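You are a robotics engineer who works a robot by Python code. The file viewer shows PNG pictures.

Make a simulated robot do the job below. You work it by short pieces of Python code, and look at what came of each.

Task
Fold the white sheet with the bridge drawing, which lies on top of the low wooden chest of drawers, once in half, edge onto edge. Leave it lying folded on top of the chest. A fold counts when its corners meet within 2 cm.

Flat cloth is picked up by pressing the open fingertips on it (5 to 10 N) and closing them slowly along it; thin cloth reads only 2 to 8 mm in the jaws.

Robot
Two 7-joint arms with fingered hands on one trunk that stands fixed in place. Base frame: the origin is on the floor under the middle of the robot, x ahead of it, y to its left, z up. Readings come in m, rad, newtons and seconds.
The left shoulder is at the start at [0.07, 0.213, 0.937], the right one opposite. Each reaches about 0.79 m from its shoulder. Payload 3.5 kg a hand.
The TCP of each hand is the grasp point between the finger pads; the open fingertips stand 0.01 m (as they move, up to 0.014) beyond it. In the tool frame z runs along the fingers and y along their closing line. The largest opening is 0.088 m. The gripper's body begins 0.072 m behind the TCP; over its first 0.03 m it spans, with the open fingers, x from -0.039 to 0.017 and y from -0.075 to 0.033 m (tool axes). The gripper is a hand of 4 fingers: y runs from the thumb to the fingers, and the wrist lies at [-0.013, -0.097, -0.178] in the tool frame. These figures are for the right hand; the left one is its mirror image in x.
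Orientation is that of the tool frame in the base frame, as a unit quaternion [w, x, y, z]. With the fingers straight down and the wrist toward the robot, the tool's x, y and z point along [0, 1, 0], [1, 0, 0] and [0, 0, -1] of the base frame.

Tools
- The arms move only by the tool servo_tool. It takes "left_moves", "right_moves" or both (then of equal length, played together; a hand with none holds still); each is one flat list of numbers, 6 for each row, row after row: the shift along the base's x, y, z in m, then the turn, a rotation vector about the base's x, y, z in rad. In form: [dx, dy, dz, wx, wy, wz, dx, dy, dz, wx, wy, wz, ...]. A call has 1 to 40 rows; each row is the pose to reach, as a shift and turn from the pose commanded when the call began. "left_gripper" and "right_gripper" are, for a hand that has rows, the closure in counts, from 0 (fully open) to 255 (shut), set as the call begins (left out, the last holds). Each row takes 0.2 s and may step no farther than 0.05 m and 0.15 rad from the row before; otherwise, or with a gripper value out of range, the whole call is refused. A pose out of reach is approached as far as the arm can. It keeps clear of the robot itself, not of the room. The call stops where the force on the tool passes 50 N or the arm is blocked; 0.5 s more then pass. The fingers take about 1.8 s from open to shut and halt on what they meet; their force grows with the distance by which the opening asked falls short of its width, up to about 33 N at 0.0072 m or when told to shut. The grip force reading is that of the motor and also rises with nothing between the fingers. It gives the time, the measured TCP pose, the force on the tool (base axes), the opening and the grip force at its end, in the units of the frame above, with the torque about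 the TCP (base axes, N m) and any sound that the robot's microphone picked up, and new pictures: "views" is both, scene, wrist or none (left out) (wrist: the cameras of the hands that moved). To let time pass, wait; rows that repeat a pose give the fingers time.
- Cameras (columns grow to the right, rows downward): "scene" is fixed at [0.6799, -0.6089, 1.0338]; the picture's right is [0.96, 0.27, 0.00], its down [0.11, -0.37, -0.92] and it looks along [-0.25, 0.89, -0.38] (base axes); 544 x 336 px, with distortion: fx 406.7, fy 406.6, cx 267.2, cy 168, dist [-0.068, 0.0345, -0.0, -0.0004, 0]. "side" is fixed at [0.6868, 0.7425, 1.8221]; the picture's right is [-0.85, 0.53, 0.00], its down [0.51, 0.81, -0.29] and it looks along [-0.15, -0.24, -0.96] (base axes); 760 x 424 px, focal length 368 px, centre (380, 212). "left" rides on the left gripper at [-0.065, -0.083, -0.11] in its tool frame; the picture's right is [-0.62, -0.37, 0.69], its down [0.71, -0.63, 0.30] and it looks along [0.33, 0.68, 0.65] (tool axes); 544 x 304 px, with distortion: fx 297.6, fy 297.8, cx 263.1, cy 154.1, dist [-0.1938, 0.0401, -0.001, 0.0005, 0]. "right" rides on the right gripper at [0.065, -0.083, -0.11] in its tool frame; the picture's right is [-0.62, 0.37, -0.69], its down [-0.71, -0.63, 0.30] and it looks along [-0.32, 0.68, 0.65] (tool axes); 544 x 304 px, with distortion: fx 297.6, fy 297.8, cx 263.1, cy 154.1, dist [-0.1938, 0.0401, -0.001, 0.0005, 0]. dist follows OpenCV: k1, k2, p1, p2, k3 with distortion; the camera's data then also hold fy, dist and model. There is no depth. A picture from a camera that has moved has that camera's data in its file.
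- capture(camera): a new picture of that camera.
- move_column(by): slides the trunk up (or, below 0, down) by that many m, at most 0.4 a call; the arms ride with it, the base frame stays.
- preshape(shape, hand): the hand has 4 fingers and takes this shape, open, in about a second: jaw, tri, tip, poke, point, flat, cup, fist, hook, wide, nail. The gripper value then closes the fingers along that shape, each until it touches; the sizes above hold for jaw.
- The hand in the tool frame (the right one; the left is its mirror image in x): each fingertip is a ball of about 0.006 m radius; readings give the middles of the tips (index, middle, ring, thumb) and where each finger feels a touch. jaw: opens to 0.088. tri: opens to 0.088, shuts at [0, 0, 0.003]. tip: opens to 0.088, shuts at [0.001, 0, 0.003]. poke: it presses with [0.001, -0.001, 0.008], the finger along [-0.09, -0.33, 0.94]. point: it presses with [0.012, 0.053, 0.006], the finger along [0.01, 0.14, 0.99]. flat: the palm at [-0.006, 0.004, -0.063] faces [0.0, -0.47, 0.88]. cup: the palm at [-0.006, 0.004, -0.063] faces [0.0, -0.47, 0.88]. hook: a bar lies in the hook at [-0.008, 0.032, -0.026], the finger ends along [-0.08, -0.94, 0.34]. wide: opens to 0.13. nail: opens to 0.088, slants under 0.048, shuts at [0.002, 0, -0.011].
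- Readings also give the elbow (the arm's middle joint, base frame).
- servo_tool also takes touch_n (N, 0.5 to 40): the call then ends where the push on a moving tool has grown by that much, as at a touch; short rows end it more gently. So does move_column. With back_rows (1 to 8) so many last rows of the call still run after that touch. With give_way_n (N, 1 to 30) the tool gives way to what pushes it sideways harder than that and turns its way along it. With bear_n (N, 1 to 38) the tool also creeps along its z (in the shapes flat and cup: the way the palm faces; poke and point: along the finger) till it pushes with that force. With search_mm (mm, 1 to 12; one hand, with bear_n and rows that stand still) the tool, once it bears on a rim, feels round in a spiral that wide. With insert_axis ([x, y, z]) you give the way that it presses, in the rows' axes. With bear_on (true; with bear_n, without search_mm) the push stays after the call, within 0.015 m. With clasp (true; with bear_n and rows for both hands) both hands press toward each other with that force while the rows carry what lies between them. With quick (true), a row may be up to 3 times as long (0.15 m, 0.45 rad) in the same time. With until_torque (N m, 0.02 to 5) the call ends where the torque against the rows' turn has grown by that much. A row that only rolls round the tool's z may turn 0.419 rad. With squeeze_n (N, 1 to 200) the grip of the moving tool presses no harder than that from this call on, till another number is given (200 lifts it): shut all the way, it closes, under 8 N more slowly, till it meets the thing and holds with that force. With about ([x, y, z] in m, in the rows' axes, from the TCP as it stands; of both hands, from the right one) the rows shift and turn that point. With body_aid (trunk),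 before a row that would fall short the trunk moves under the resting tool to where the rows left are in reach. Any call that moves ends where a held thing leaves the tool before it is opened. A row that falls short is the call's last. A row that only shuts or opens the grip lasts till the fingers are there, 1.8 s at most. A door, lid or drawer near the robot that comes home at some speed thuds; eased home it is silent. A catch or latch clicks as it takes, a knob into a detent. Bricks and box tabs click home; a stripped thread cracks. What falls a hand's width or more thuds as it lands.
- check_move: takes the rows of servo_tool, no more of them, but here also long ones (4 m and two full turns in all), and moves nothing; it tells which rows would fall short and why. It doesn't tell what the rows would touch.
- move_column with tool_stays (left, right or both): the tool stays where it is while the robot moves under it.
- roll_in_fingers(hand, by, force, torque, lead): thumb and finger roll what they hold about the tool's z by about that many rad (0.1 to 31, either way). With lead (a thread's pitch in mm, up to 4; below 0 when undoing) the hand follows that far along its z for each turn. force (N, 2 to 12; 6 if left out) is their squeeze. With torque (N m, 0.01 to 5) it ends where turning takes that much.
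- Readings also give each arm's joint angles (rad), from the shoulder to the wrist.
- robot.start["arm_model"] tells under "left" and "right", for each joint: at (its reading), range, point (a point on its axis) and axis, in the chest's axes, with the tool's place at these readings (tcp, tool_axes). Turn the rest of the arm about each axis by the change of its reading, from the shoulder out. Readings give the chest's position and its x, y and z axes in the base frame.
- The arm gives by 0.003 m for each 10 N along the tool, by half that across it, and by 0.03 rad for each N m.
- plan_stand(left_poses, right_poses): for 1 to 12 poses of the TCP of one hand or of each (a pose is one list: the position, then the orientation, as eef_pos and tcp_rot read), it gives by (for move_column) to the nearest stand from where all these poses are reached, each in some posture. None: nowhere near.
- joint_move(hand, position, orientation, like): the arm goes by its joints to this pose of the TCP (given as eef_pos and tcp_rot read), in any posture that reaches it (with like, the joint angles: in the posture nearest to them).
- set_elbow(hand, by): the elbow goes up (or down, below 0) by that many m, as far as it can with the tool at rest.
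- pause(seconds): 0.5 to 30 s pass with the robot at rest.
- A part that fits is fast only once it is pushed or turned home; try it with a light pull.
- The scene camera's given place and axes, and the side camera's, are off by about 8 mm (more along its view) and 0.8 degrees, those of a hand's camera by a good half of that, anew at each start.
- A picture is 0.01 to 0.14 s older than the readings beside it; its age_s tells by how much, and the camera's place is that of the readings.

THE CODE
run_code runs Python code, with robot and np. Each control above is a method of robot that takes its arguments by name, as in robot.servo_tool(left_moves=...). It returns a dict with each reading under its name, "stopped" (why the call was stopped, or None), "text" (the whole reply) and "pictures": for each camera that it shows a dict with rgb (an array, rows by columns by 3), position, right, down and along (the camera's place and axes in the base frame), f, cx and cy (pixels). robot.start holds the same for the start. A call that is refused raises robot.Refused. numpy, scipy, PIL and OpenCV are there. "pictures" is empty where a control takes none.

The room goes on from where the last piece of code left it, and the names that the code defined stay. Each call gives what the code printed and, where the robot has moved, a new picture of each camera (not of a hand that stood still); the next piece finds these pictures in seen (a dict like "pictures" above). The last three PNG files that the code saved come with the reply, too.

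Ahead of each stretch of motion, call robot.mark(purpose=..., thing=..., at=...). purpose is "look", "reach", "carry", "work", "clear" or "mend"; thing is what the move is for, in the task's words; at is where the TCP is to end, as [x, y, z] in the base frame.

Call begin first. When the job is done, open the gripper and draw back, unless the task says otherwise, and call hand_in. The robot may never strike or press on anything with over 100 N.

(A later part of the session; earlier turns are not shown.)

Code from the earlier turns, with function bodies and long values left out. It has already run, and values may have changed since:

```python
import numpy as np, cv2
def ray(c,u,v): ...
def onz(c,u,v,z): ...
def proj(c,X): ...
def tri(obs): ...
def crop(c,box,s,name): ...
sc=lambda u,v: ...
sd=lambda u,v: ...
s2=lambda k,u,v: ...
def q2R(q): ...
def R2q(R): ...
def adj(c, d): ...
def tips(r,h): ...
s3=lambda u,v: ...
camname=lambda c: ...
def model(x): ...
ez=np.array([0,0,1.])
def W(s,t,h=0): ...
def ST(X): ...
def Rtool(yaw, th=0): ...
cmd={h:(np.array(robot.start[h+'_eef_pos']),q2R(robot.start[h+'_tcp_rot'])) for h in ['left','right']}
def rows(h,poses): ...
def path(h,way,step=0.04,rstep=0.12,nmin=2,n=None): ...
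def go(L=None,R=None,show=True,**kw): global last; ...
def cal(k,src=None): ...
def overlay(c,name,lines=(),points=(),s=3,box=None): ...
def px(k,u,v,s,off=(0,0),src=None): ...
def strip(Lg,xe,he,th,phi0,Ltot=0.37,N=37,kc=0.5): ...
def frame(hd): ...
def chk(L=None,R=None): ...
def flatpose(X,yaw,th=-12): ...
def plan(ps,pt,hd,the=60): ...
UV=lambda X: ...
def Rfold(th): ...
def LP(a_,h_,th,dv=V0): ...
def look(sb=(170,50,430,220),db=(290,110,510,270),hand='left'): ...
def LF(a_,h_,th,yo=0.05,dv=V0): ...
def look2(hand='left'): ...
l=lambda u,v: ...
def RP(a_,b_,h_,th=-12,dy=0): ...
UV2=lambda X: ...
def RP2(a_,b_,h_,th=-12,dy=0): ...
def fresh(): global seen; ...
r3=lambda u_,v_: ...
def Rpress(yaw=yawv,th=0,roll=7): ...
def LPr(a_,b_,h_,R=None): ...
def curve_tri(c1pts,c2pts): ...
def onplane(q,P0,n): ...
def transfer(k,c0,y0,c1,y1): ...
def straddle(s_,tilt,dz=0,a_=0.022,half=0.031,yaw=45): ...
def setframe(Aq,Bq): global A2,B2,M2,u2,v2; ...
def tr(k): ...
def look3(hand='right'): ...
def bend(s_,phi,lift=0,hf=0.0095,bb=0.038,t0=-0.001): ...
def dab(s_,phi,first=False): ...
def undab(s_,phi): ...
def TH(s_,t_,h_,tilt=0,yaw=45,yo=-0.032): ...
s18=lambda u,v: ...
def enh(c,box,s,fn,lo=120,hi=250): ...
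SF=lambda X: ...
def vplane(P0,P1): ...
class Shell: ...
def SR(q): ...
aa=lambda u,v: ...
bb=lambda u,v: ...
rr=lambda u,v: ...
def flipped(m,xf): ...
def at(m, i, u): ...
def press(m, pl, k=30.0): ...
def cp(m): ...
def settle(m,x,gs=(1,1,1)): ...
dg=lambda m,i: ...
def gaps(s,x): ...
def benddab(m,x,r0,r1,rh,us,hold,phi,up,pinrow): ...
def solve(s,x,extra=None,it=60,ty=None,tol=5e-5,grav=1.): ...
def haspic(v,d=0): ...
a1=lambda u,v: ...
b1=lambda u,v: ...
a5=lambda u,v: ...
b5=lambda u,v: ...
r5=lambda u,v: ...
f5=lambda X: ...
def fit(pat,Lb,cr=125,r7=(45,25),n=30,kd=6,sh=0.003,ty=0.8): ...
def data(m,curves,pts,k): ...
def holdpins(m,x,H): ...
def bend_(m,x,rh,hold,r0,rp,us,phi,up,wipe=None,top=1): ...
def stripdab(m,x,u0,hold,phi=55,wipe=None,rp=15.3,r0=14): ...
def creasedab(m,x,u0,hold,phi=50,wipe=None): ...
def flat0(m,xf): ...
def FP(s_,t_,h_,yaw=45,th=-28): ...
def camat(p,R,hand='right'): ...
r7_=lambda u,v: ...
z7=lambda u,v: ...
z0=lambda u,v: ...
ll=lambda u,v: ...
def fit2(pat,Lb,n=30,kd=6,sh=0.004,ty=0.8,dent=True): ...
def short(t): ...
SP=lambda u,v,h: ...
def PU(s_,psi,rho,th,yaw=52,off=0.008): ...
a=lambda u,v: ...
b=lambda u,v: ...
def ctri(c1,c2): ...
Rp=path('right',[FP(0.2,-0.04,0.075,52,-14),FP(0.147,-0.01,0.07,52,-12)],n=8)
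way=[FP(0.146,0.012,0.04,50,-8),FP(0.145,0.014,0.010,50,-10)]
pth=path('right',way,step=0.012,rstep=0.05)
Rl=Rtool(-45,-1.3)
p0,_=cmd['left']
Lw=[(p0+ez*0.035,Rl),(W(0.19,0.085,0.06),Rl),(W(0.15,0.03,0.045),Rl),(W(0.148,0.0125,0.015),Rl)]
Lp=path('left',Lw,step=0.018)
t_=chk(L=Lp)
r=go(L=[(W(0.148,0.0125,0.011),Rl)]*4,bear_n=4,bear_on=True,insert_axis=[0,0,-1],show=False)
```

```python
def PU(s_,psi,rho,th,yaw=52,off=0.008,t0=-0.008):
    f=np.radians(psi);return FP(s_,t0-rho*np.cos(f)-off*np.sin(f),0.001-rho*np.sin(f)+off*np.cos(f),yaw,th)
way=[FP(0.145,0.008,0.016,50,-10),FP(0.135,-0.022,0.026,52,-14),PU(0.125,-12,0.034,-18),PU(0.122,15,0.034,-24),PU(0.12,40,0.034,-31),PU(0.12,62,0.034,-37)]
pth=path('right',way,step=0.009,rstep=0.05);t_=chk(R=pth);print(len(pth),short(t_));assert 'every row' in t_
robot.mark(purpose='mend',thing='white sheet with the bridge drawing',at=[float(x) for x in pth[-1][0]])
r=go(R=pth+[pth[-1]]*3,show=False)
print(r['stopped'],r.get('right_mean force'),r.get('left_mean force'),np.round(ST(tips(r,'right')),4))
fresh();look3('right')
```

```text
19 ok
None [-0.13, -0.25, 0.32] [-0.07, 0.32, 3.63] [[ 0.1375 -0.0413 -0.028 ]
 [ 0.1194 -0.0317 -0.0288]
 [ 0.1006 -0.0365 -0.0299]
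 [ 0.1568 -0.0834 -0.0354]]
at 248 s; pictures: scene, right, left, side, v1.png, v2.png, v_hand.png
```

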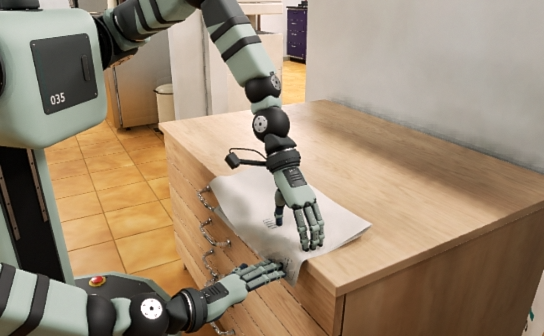

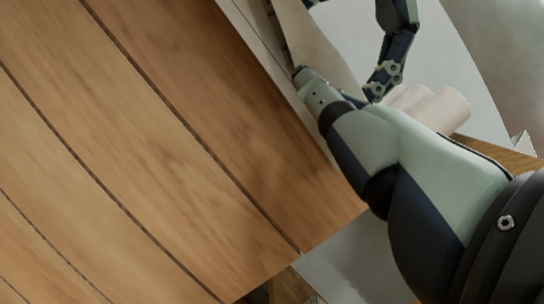

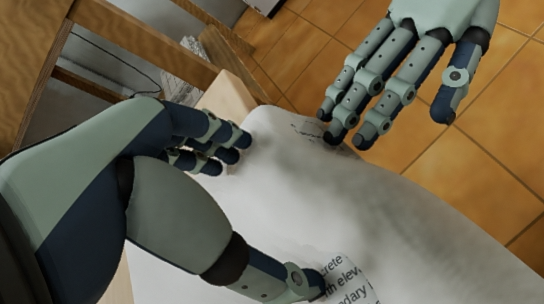

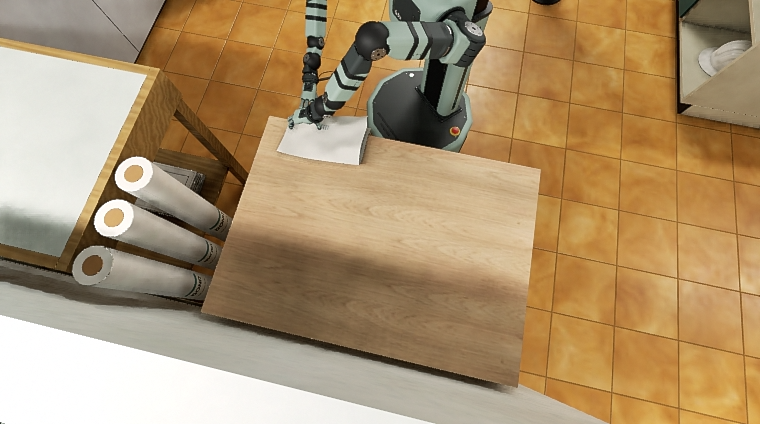

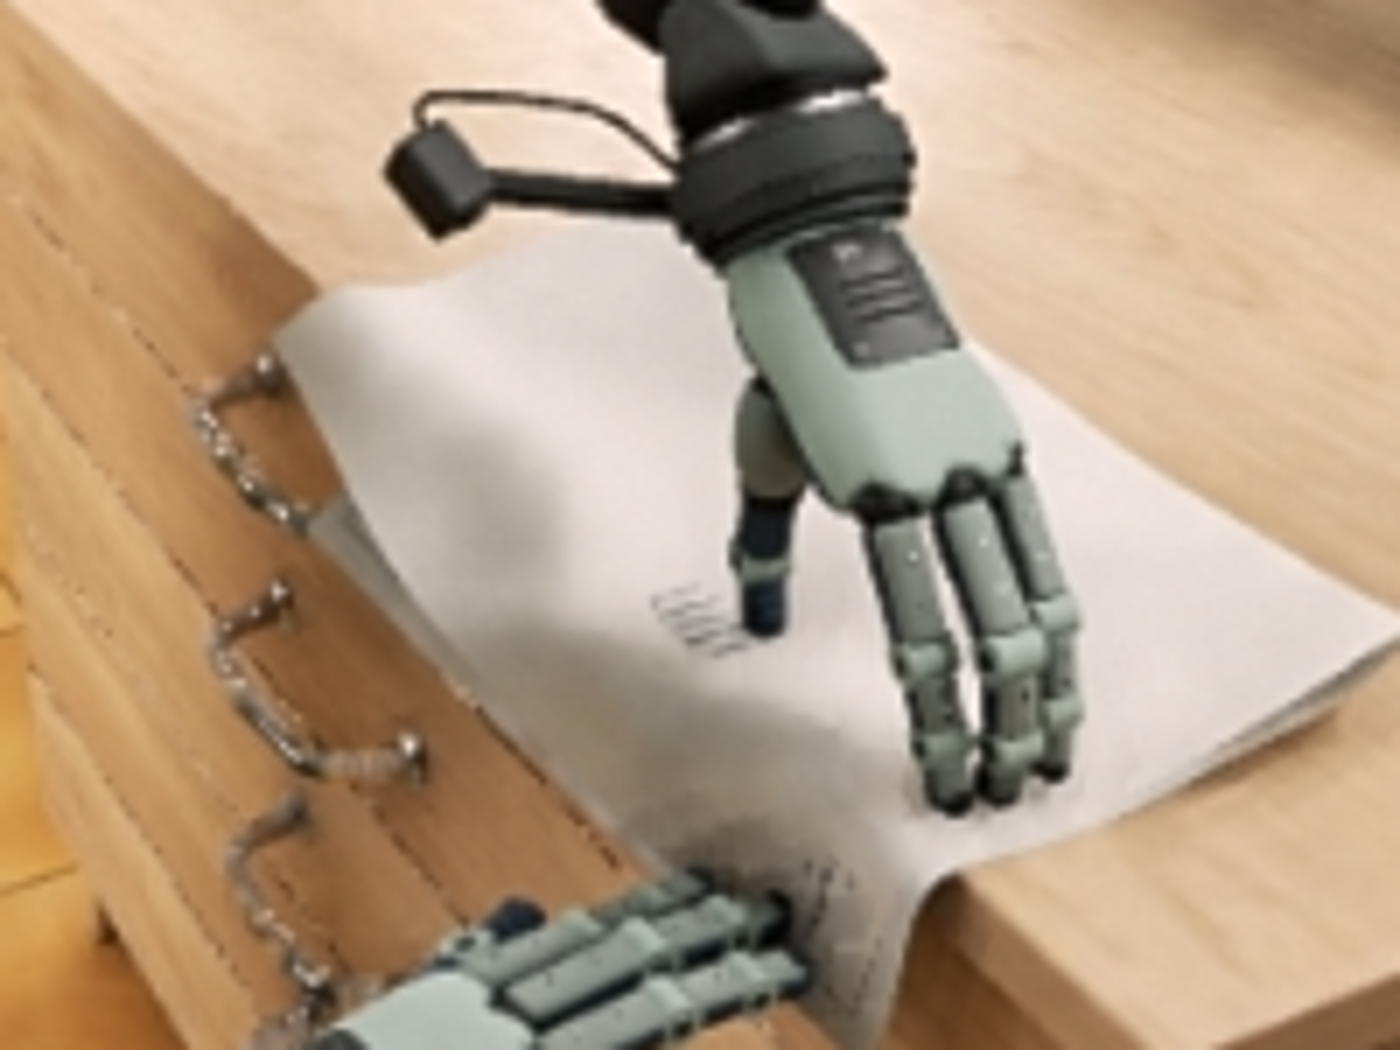

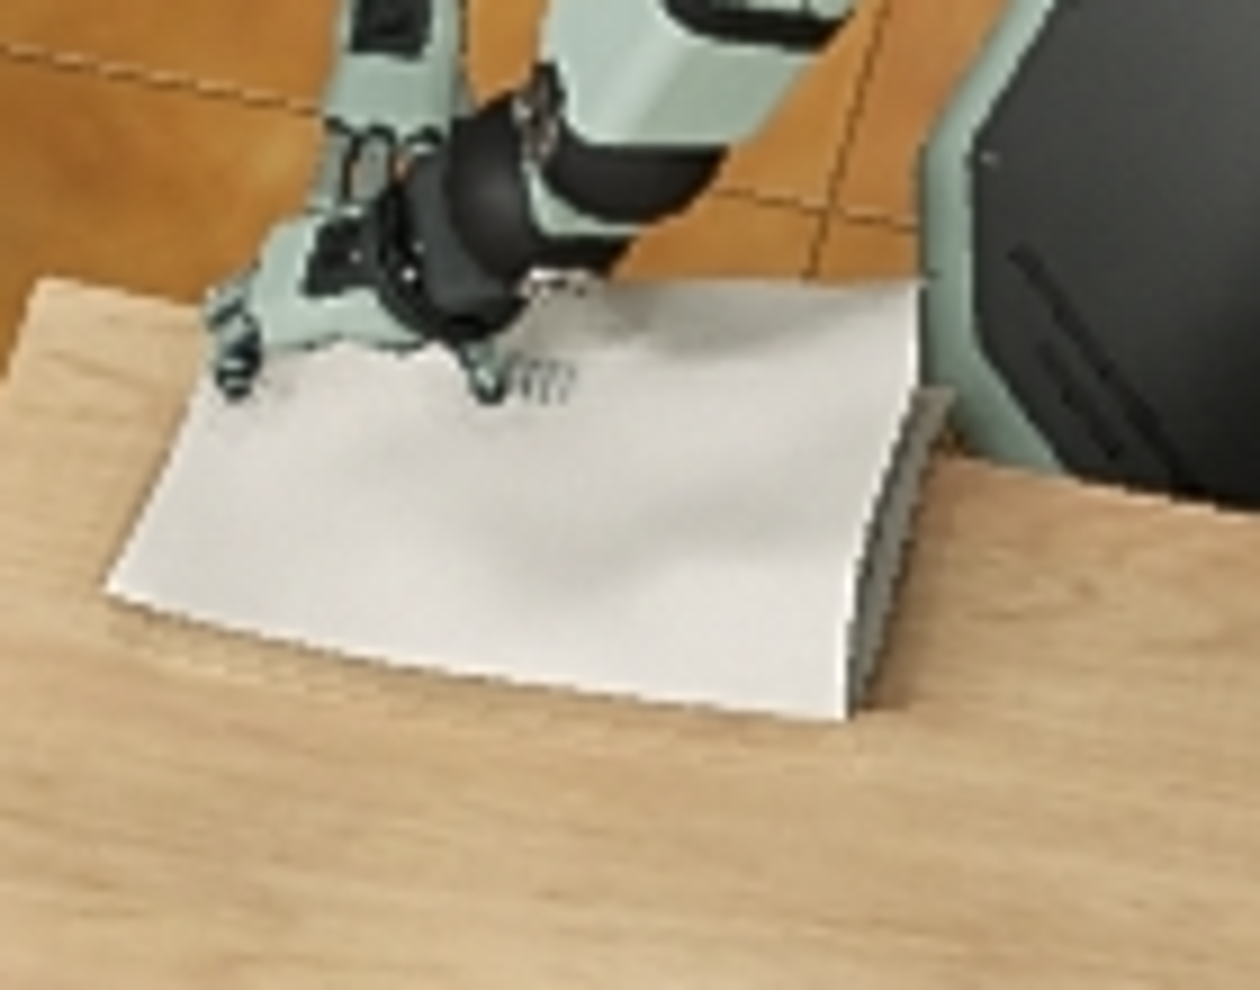

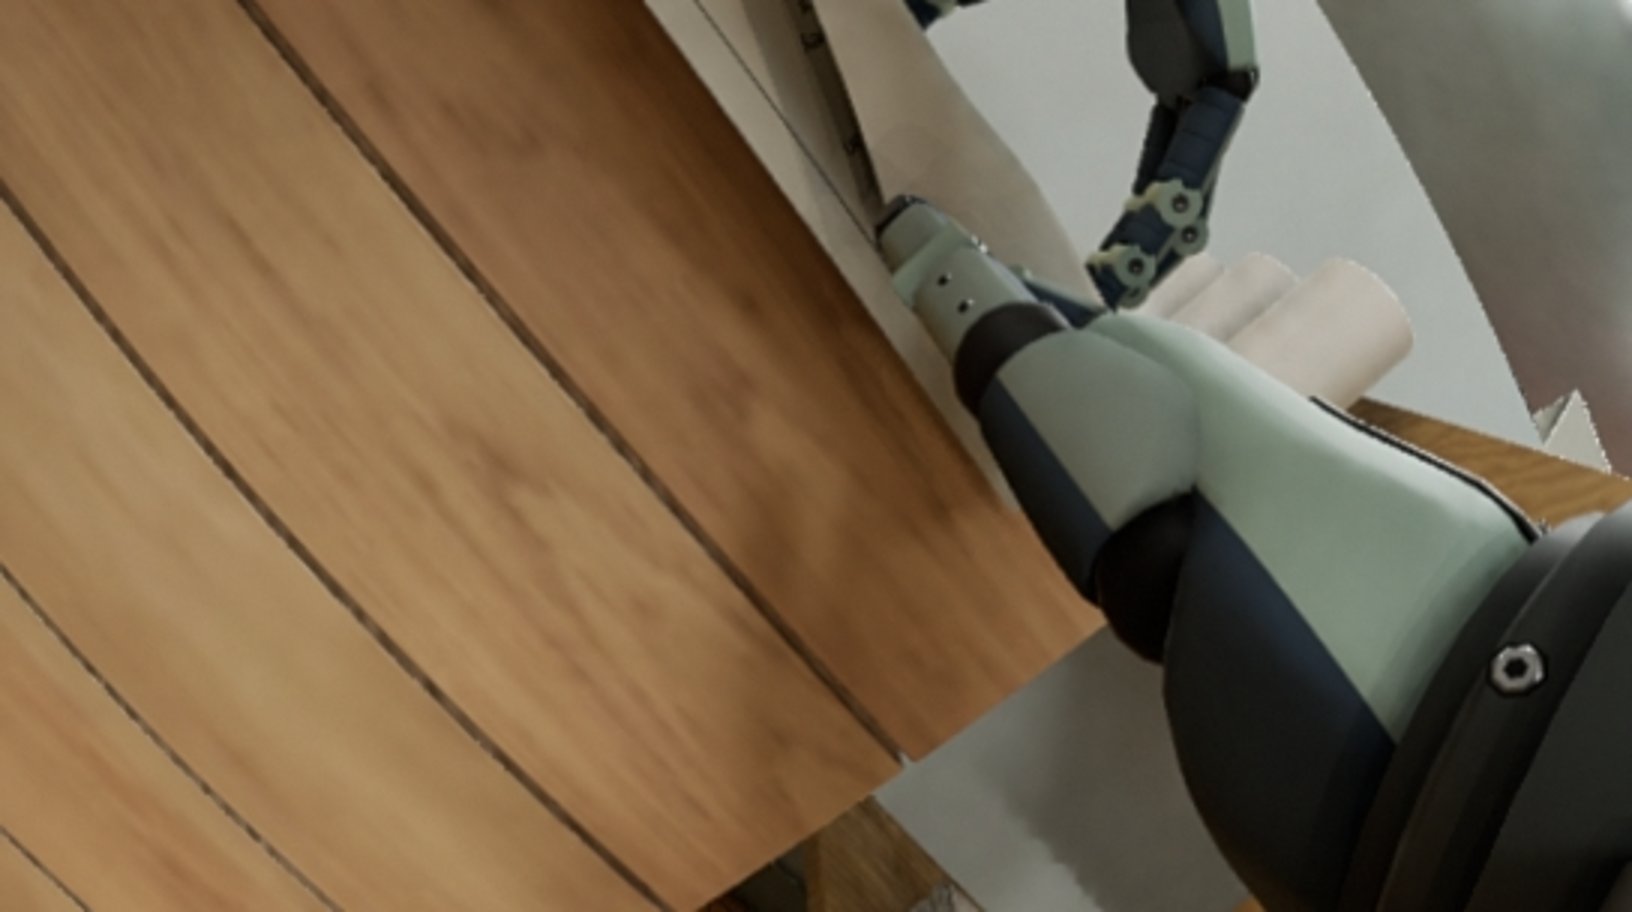

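```python
import inspect
fresh()
look3('right')
print(cmd)
```

```text
{'left': (array([0.5487, 0.0104, 0.6302]), array([[ 0.70492174,  0.70909064,  0.01660756],
       [ 0.70928272, -0.70466562, -0.01908869],
       [-0.00183283,  0.02523548, -0.99967985]])), 'right': (array([ 0.49426619, -0.08356322,  0.52637617]), array([[-0.78801075,  0.49168912,  0.37051433],
       [ 0.61566148,  0.62933337,  0.47423671],
       [ 0.        ,  0.60181502, -0.79863551]]))}
at 251 s; pictures: v1.png, v2.png, v_hand.png
```

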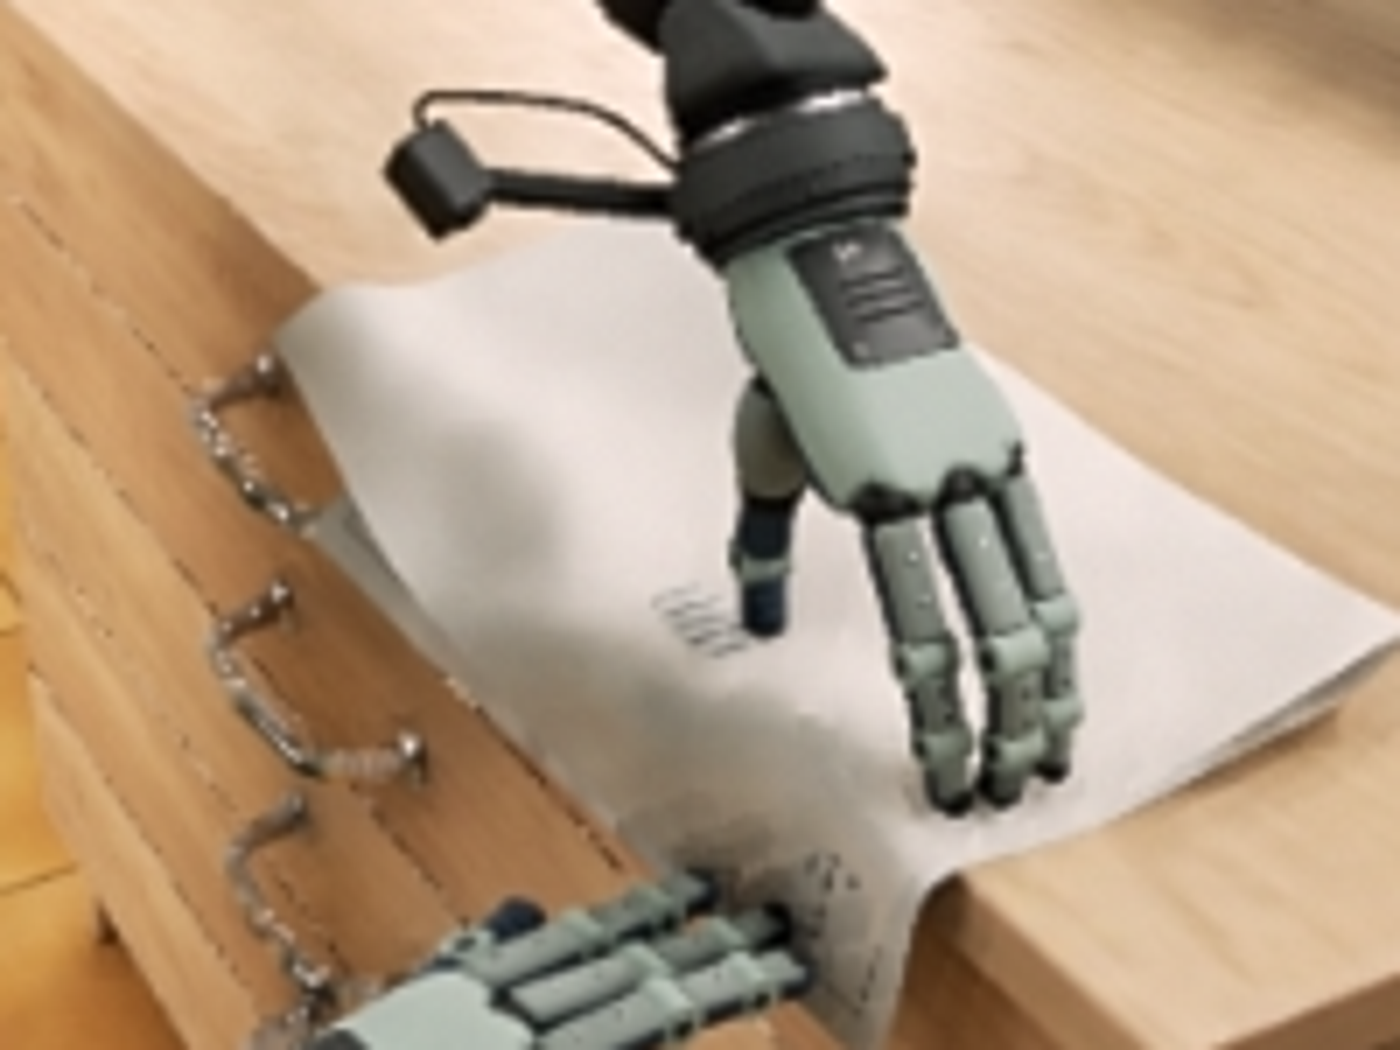

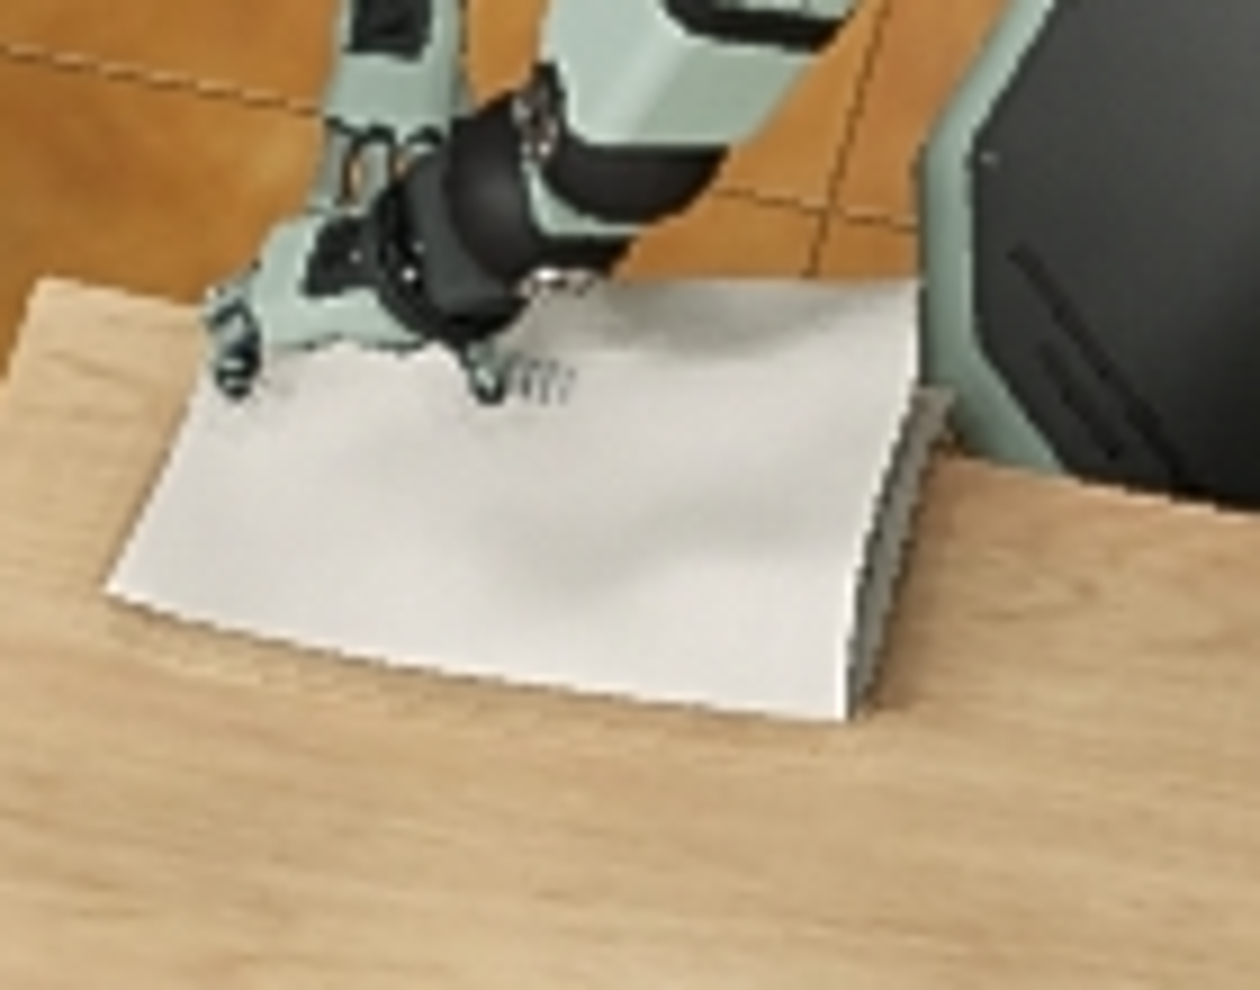

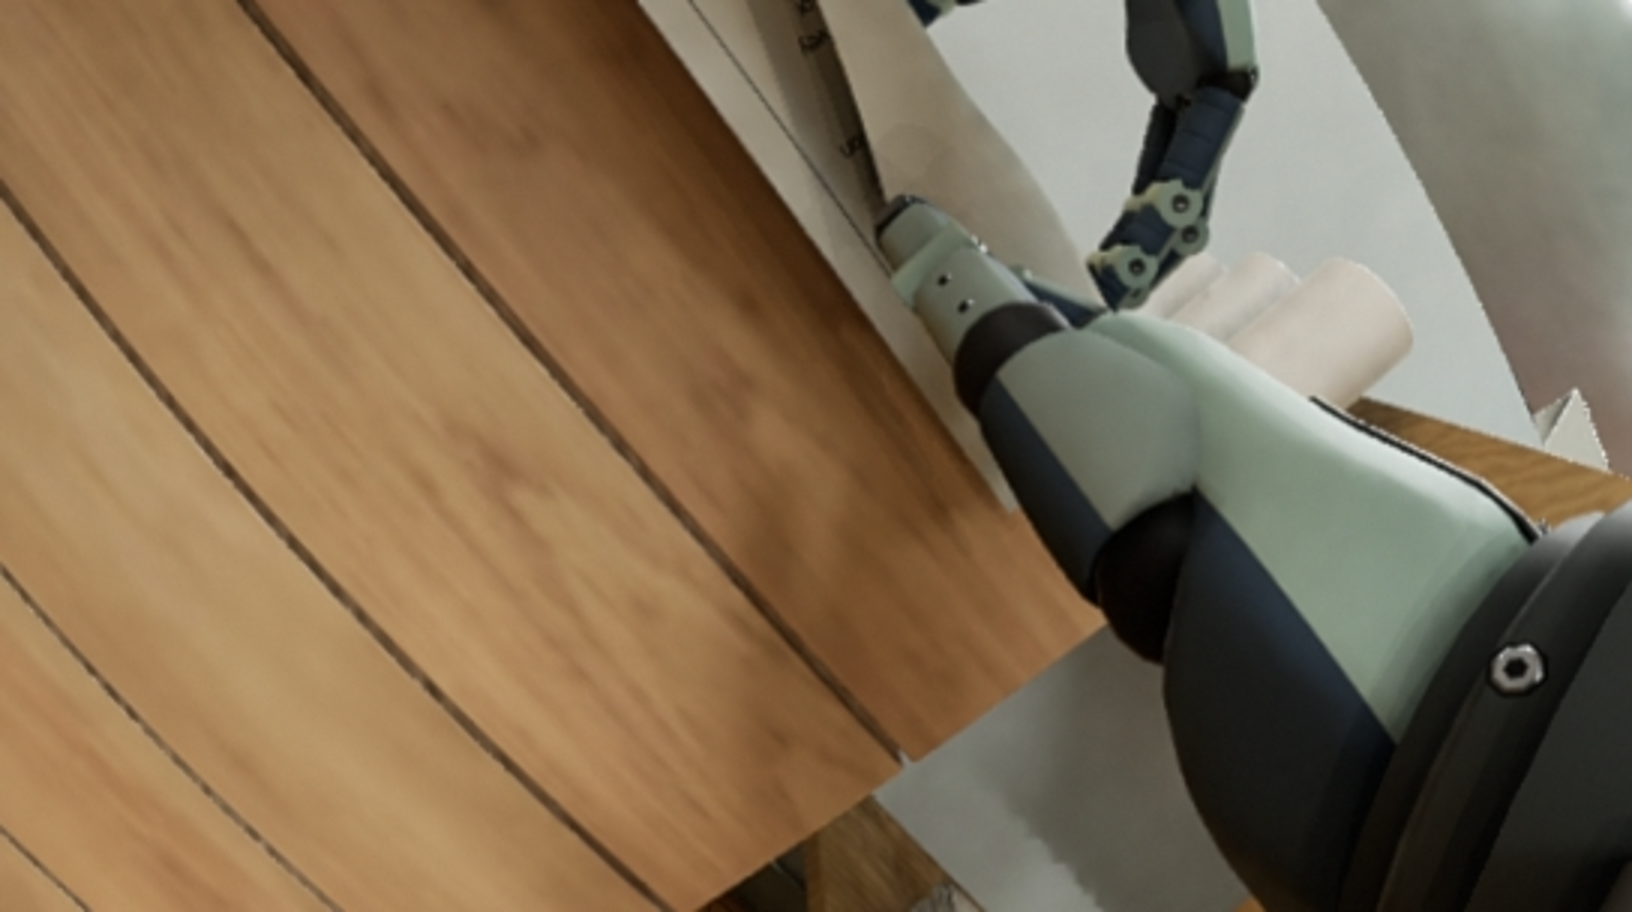

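```python
way=[PU(0.15,62,0.034,-37),PU(0.19,62,0.034,-37)]
Rr=path('right',way,step=0.012)
c=chk(R=Rr); print(c); assert 'every row' in c
robot.mark(purpose='mend',thing='white sheet with the bridge drawing',at=[float(x) for x in way[-1][0]])
r=go(R=Rr)
fresh(); look3('right')
```

```text
every row is in reach
right st [ 0.1911 -0.0923 -0.0948] tips [[0.2074, -0.04, -0.0277], [0.1898, -0.03, -0.0292], [0.1706, -0.0351, -0.0297], [0.2268, -0.0821, -0.0349]]
time: 254.5
left_eef_pos: [0.548, 0.0096, 0.6302]
left_tcp_rot: [0.012, 0.923, 0.383, 0.005]
left_ft_force: [0.2, 1.2, 3.6]
left_still pressing with: 4
left_wrist_torque: [0.0, 0.02, 0.03]
left_width: 0.0772
left_grasp_force: 0.1
left_shape: jaw
left_fingertips: [[-0.0048, 0.0479, 0.003], [0.0096, 0.0498, 0.0033], [0.0229, 0.0516, -0.0001], [0.0004, -0.0479, 0.0015]]
left_joint angles: [2.072, -0.199, 0.11, 1.593, -0.339, 0.122, -0.496]
left_elbow: [0.3357, 0.1493, 1.0542]
right_eef_pos: [0.4451, -0.0335, 0.5242]
right_tcp_rot: [0.1, 0.31, 0.898, 0.296]
right_ft_force: [0.4, -0.1, -0.4]
right_wrist_torque: [0.02, 0.03, 0.0]
right_width: 0.0
right_grasp_force: 0.0
right_shape: flat
right_fingertips: [[0.0101, 0.0832, -0.022], [-0.0086, 0.0886, -0.0162], [-0.0271, 0.0824, -0.0203], [0.0344, 0.0471, -0.0395]]
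right_joint angles: [0.75, 0.785, 1.403, 1.723, -0.408, 0.038, -2.241]
right_elbow: [0.2245, -0.4018, 0.7683]
right joints allow a turn about the tool's z of: [3.316, -2.443]
trunk travel left (down, up): [-0.5, 0.34]
chest position: [0.0027, -0.0015, 0.9378]
chest axes: [[1.0, 0.0, -0.0026], [0.0, 1.0, 0.0009], [0.0026, -0.0009, 1.0]]
at 255 s; pictures: scene, right, left, side, v1.png, v2.png, v_hand.png
```

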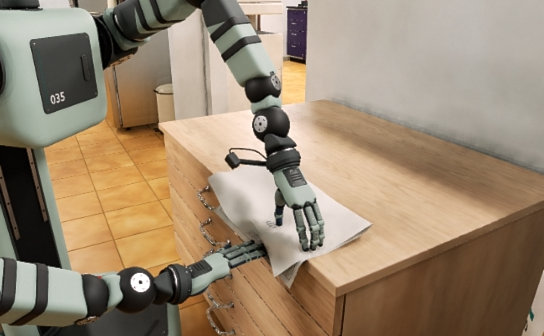

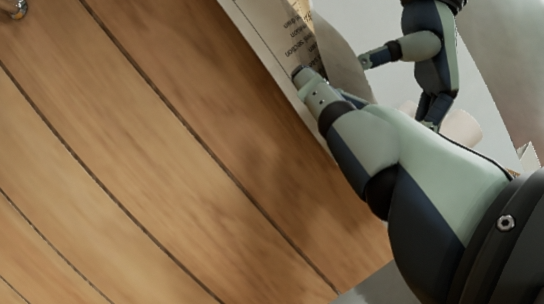

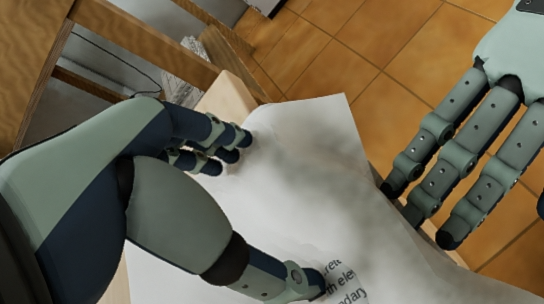

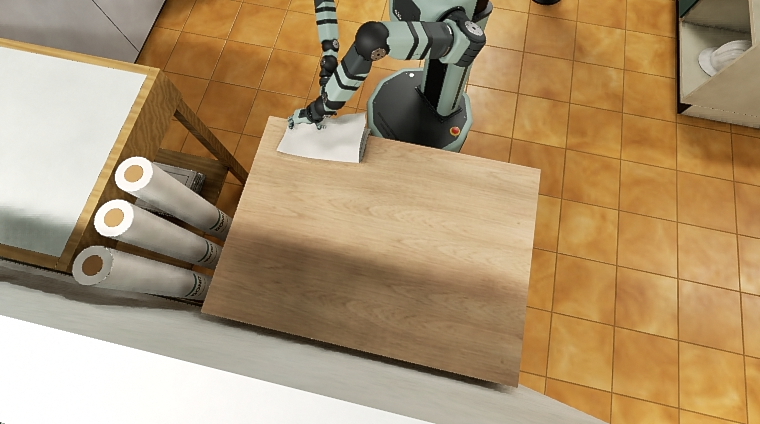

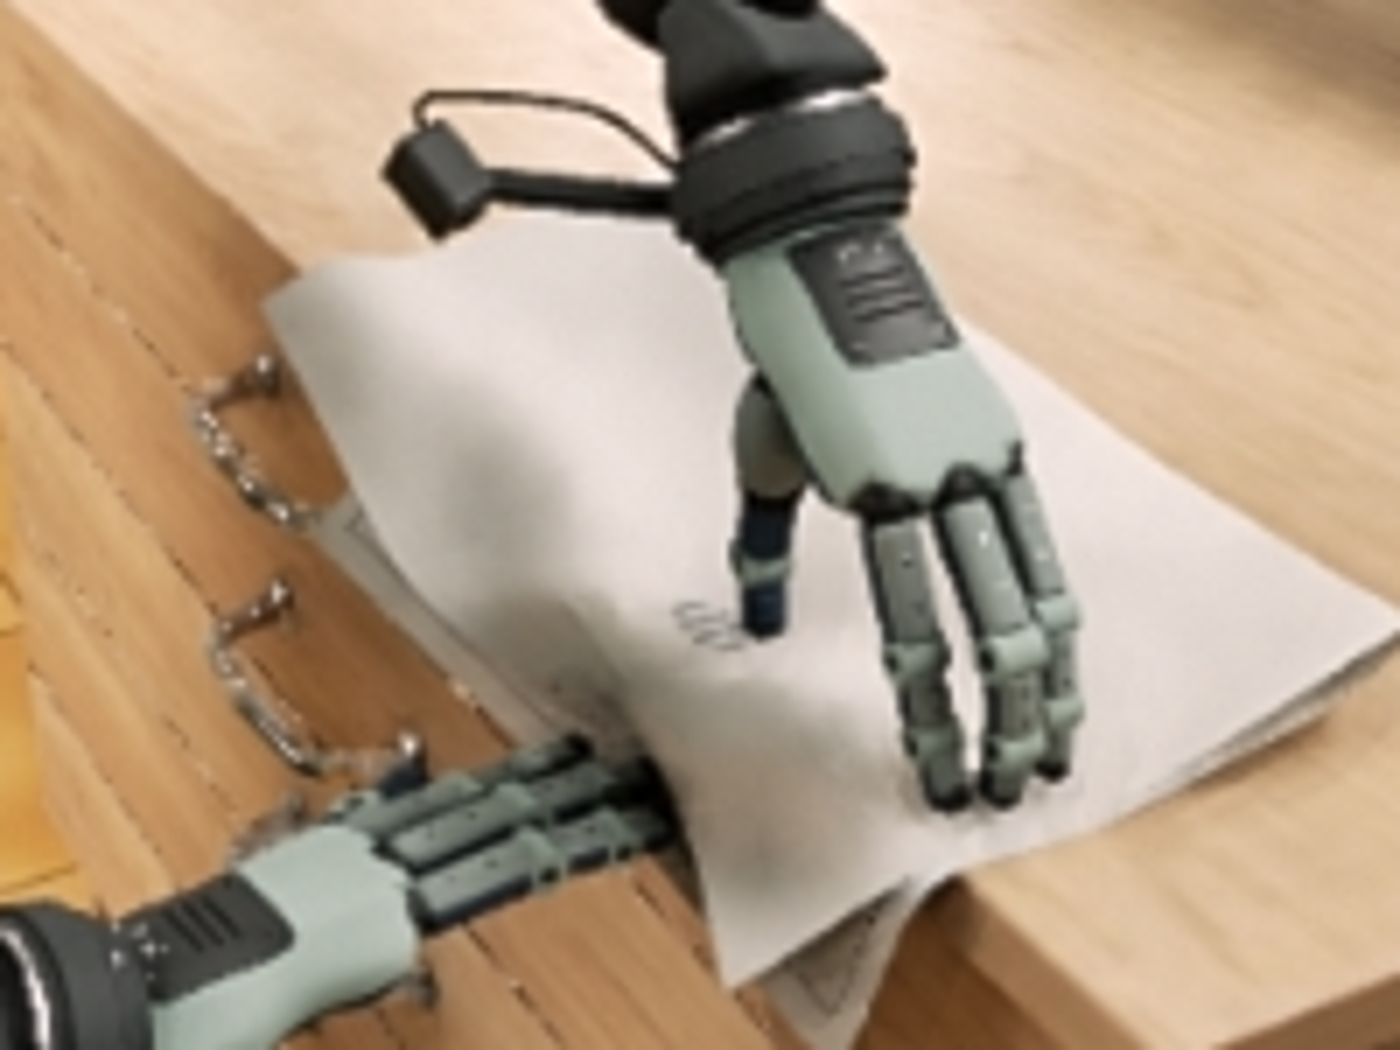

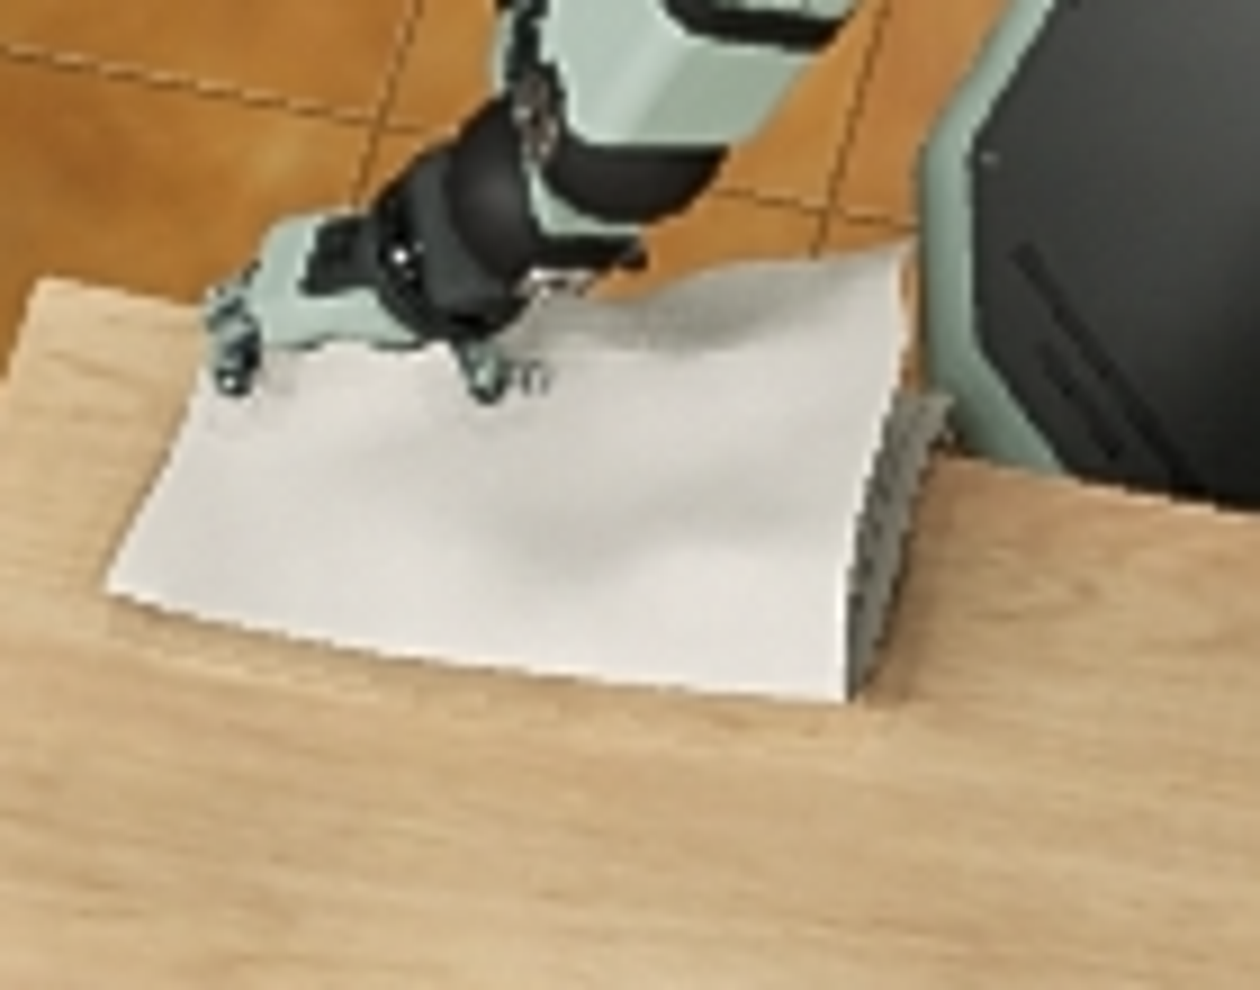

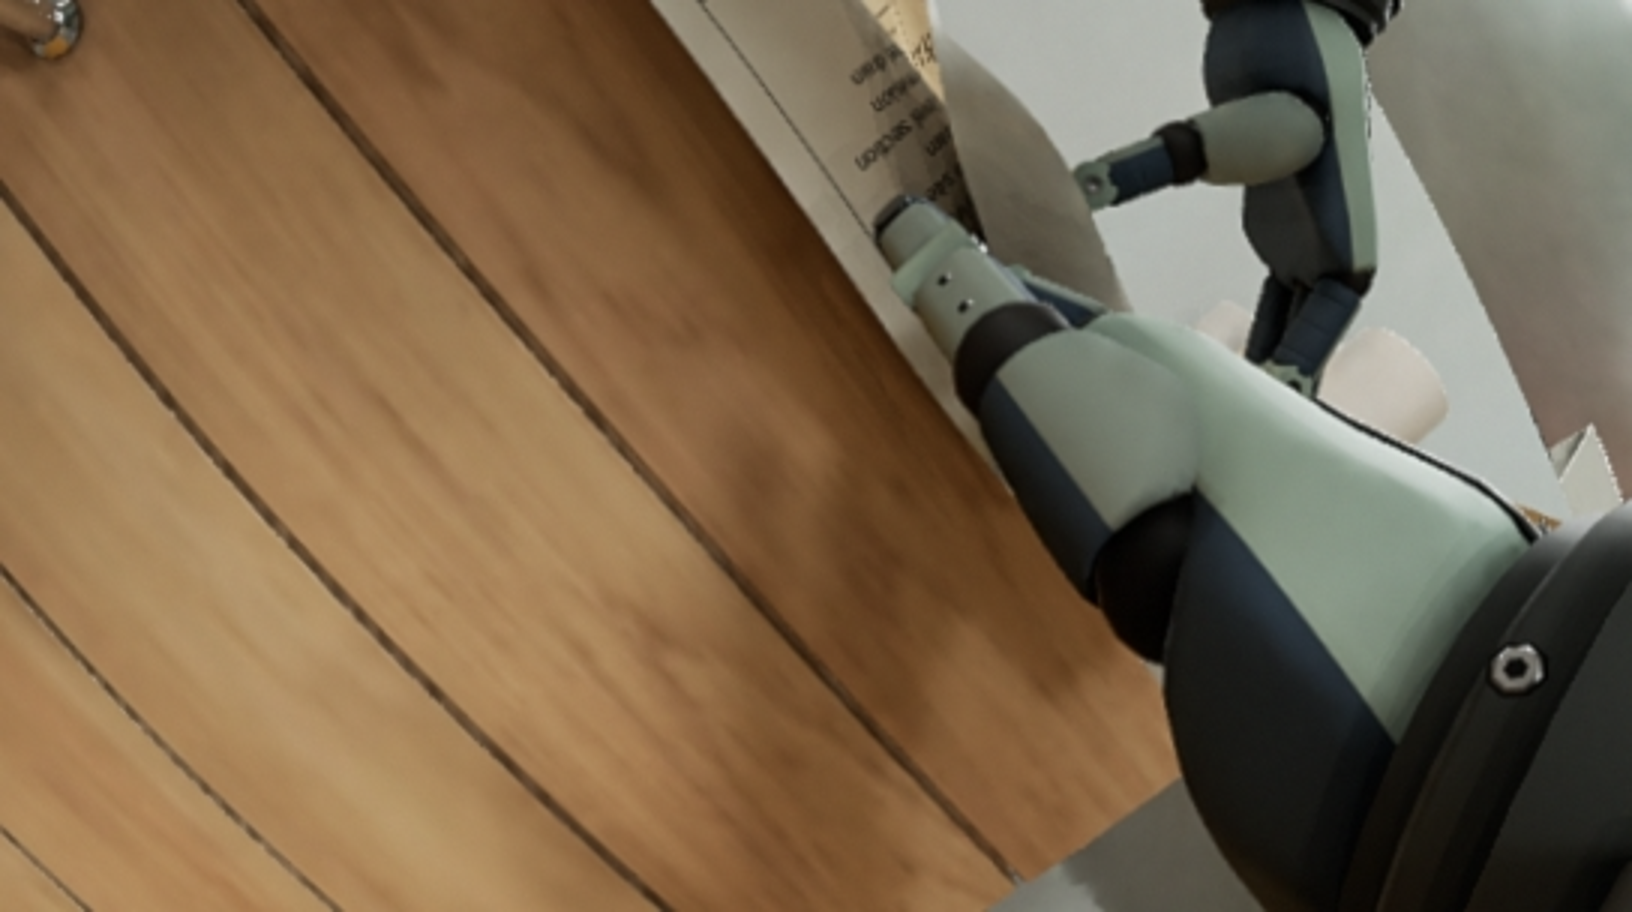

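```python
way=[FP(0.19,-0.055,-0.030,52,-37),FP(0.185,-0.078,-0.024,52,-33)]
Rr=path('right',way,step=0.01)
c=chk(R=Rr); print(c); assert 'every row' in c
robot.mark(purpose='mend',thing='white sheet with the bridge drawing',at=[float(x) for x in way[-1][0]])
r=go(R=Rr,show=False)
print(tips(r,'right'))
fresh(); look3('right')
```

```text
every row is in reach
[[ 0.44111654 -0.02436284  0.59424962]
 [ 0.46122841 -0.0304956   0.58867628]
 [ 0.47050608 -0.04716926  0.59238086]
 [ 0.39738927 -0.04064741  0.58948633]]
at 259 s; pictures: scene, right, side, v1.png, v2.png, v_hand.png
```

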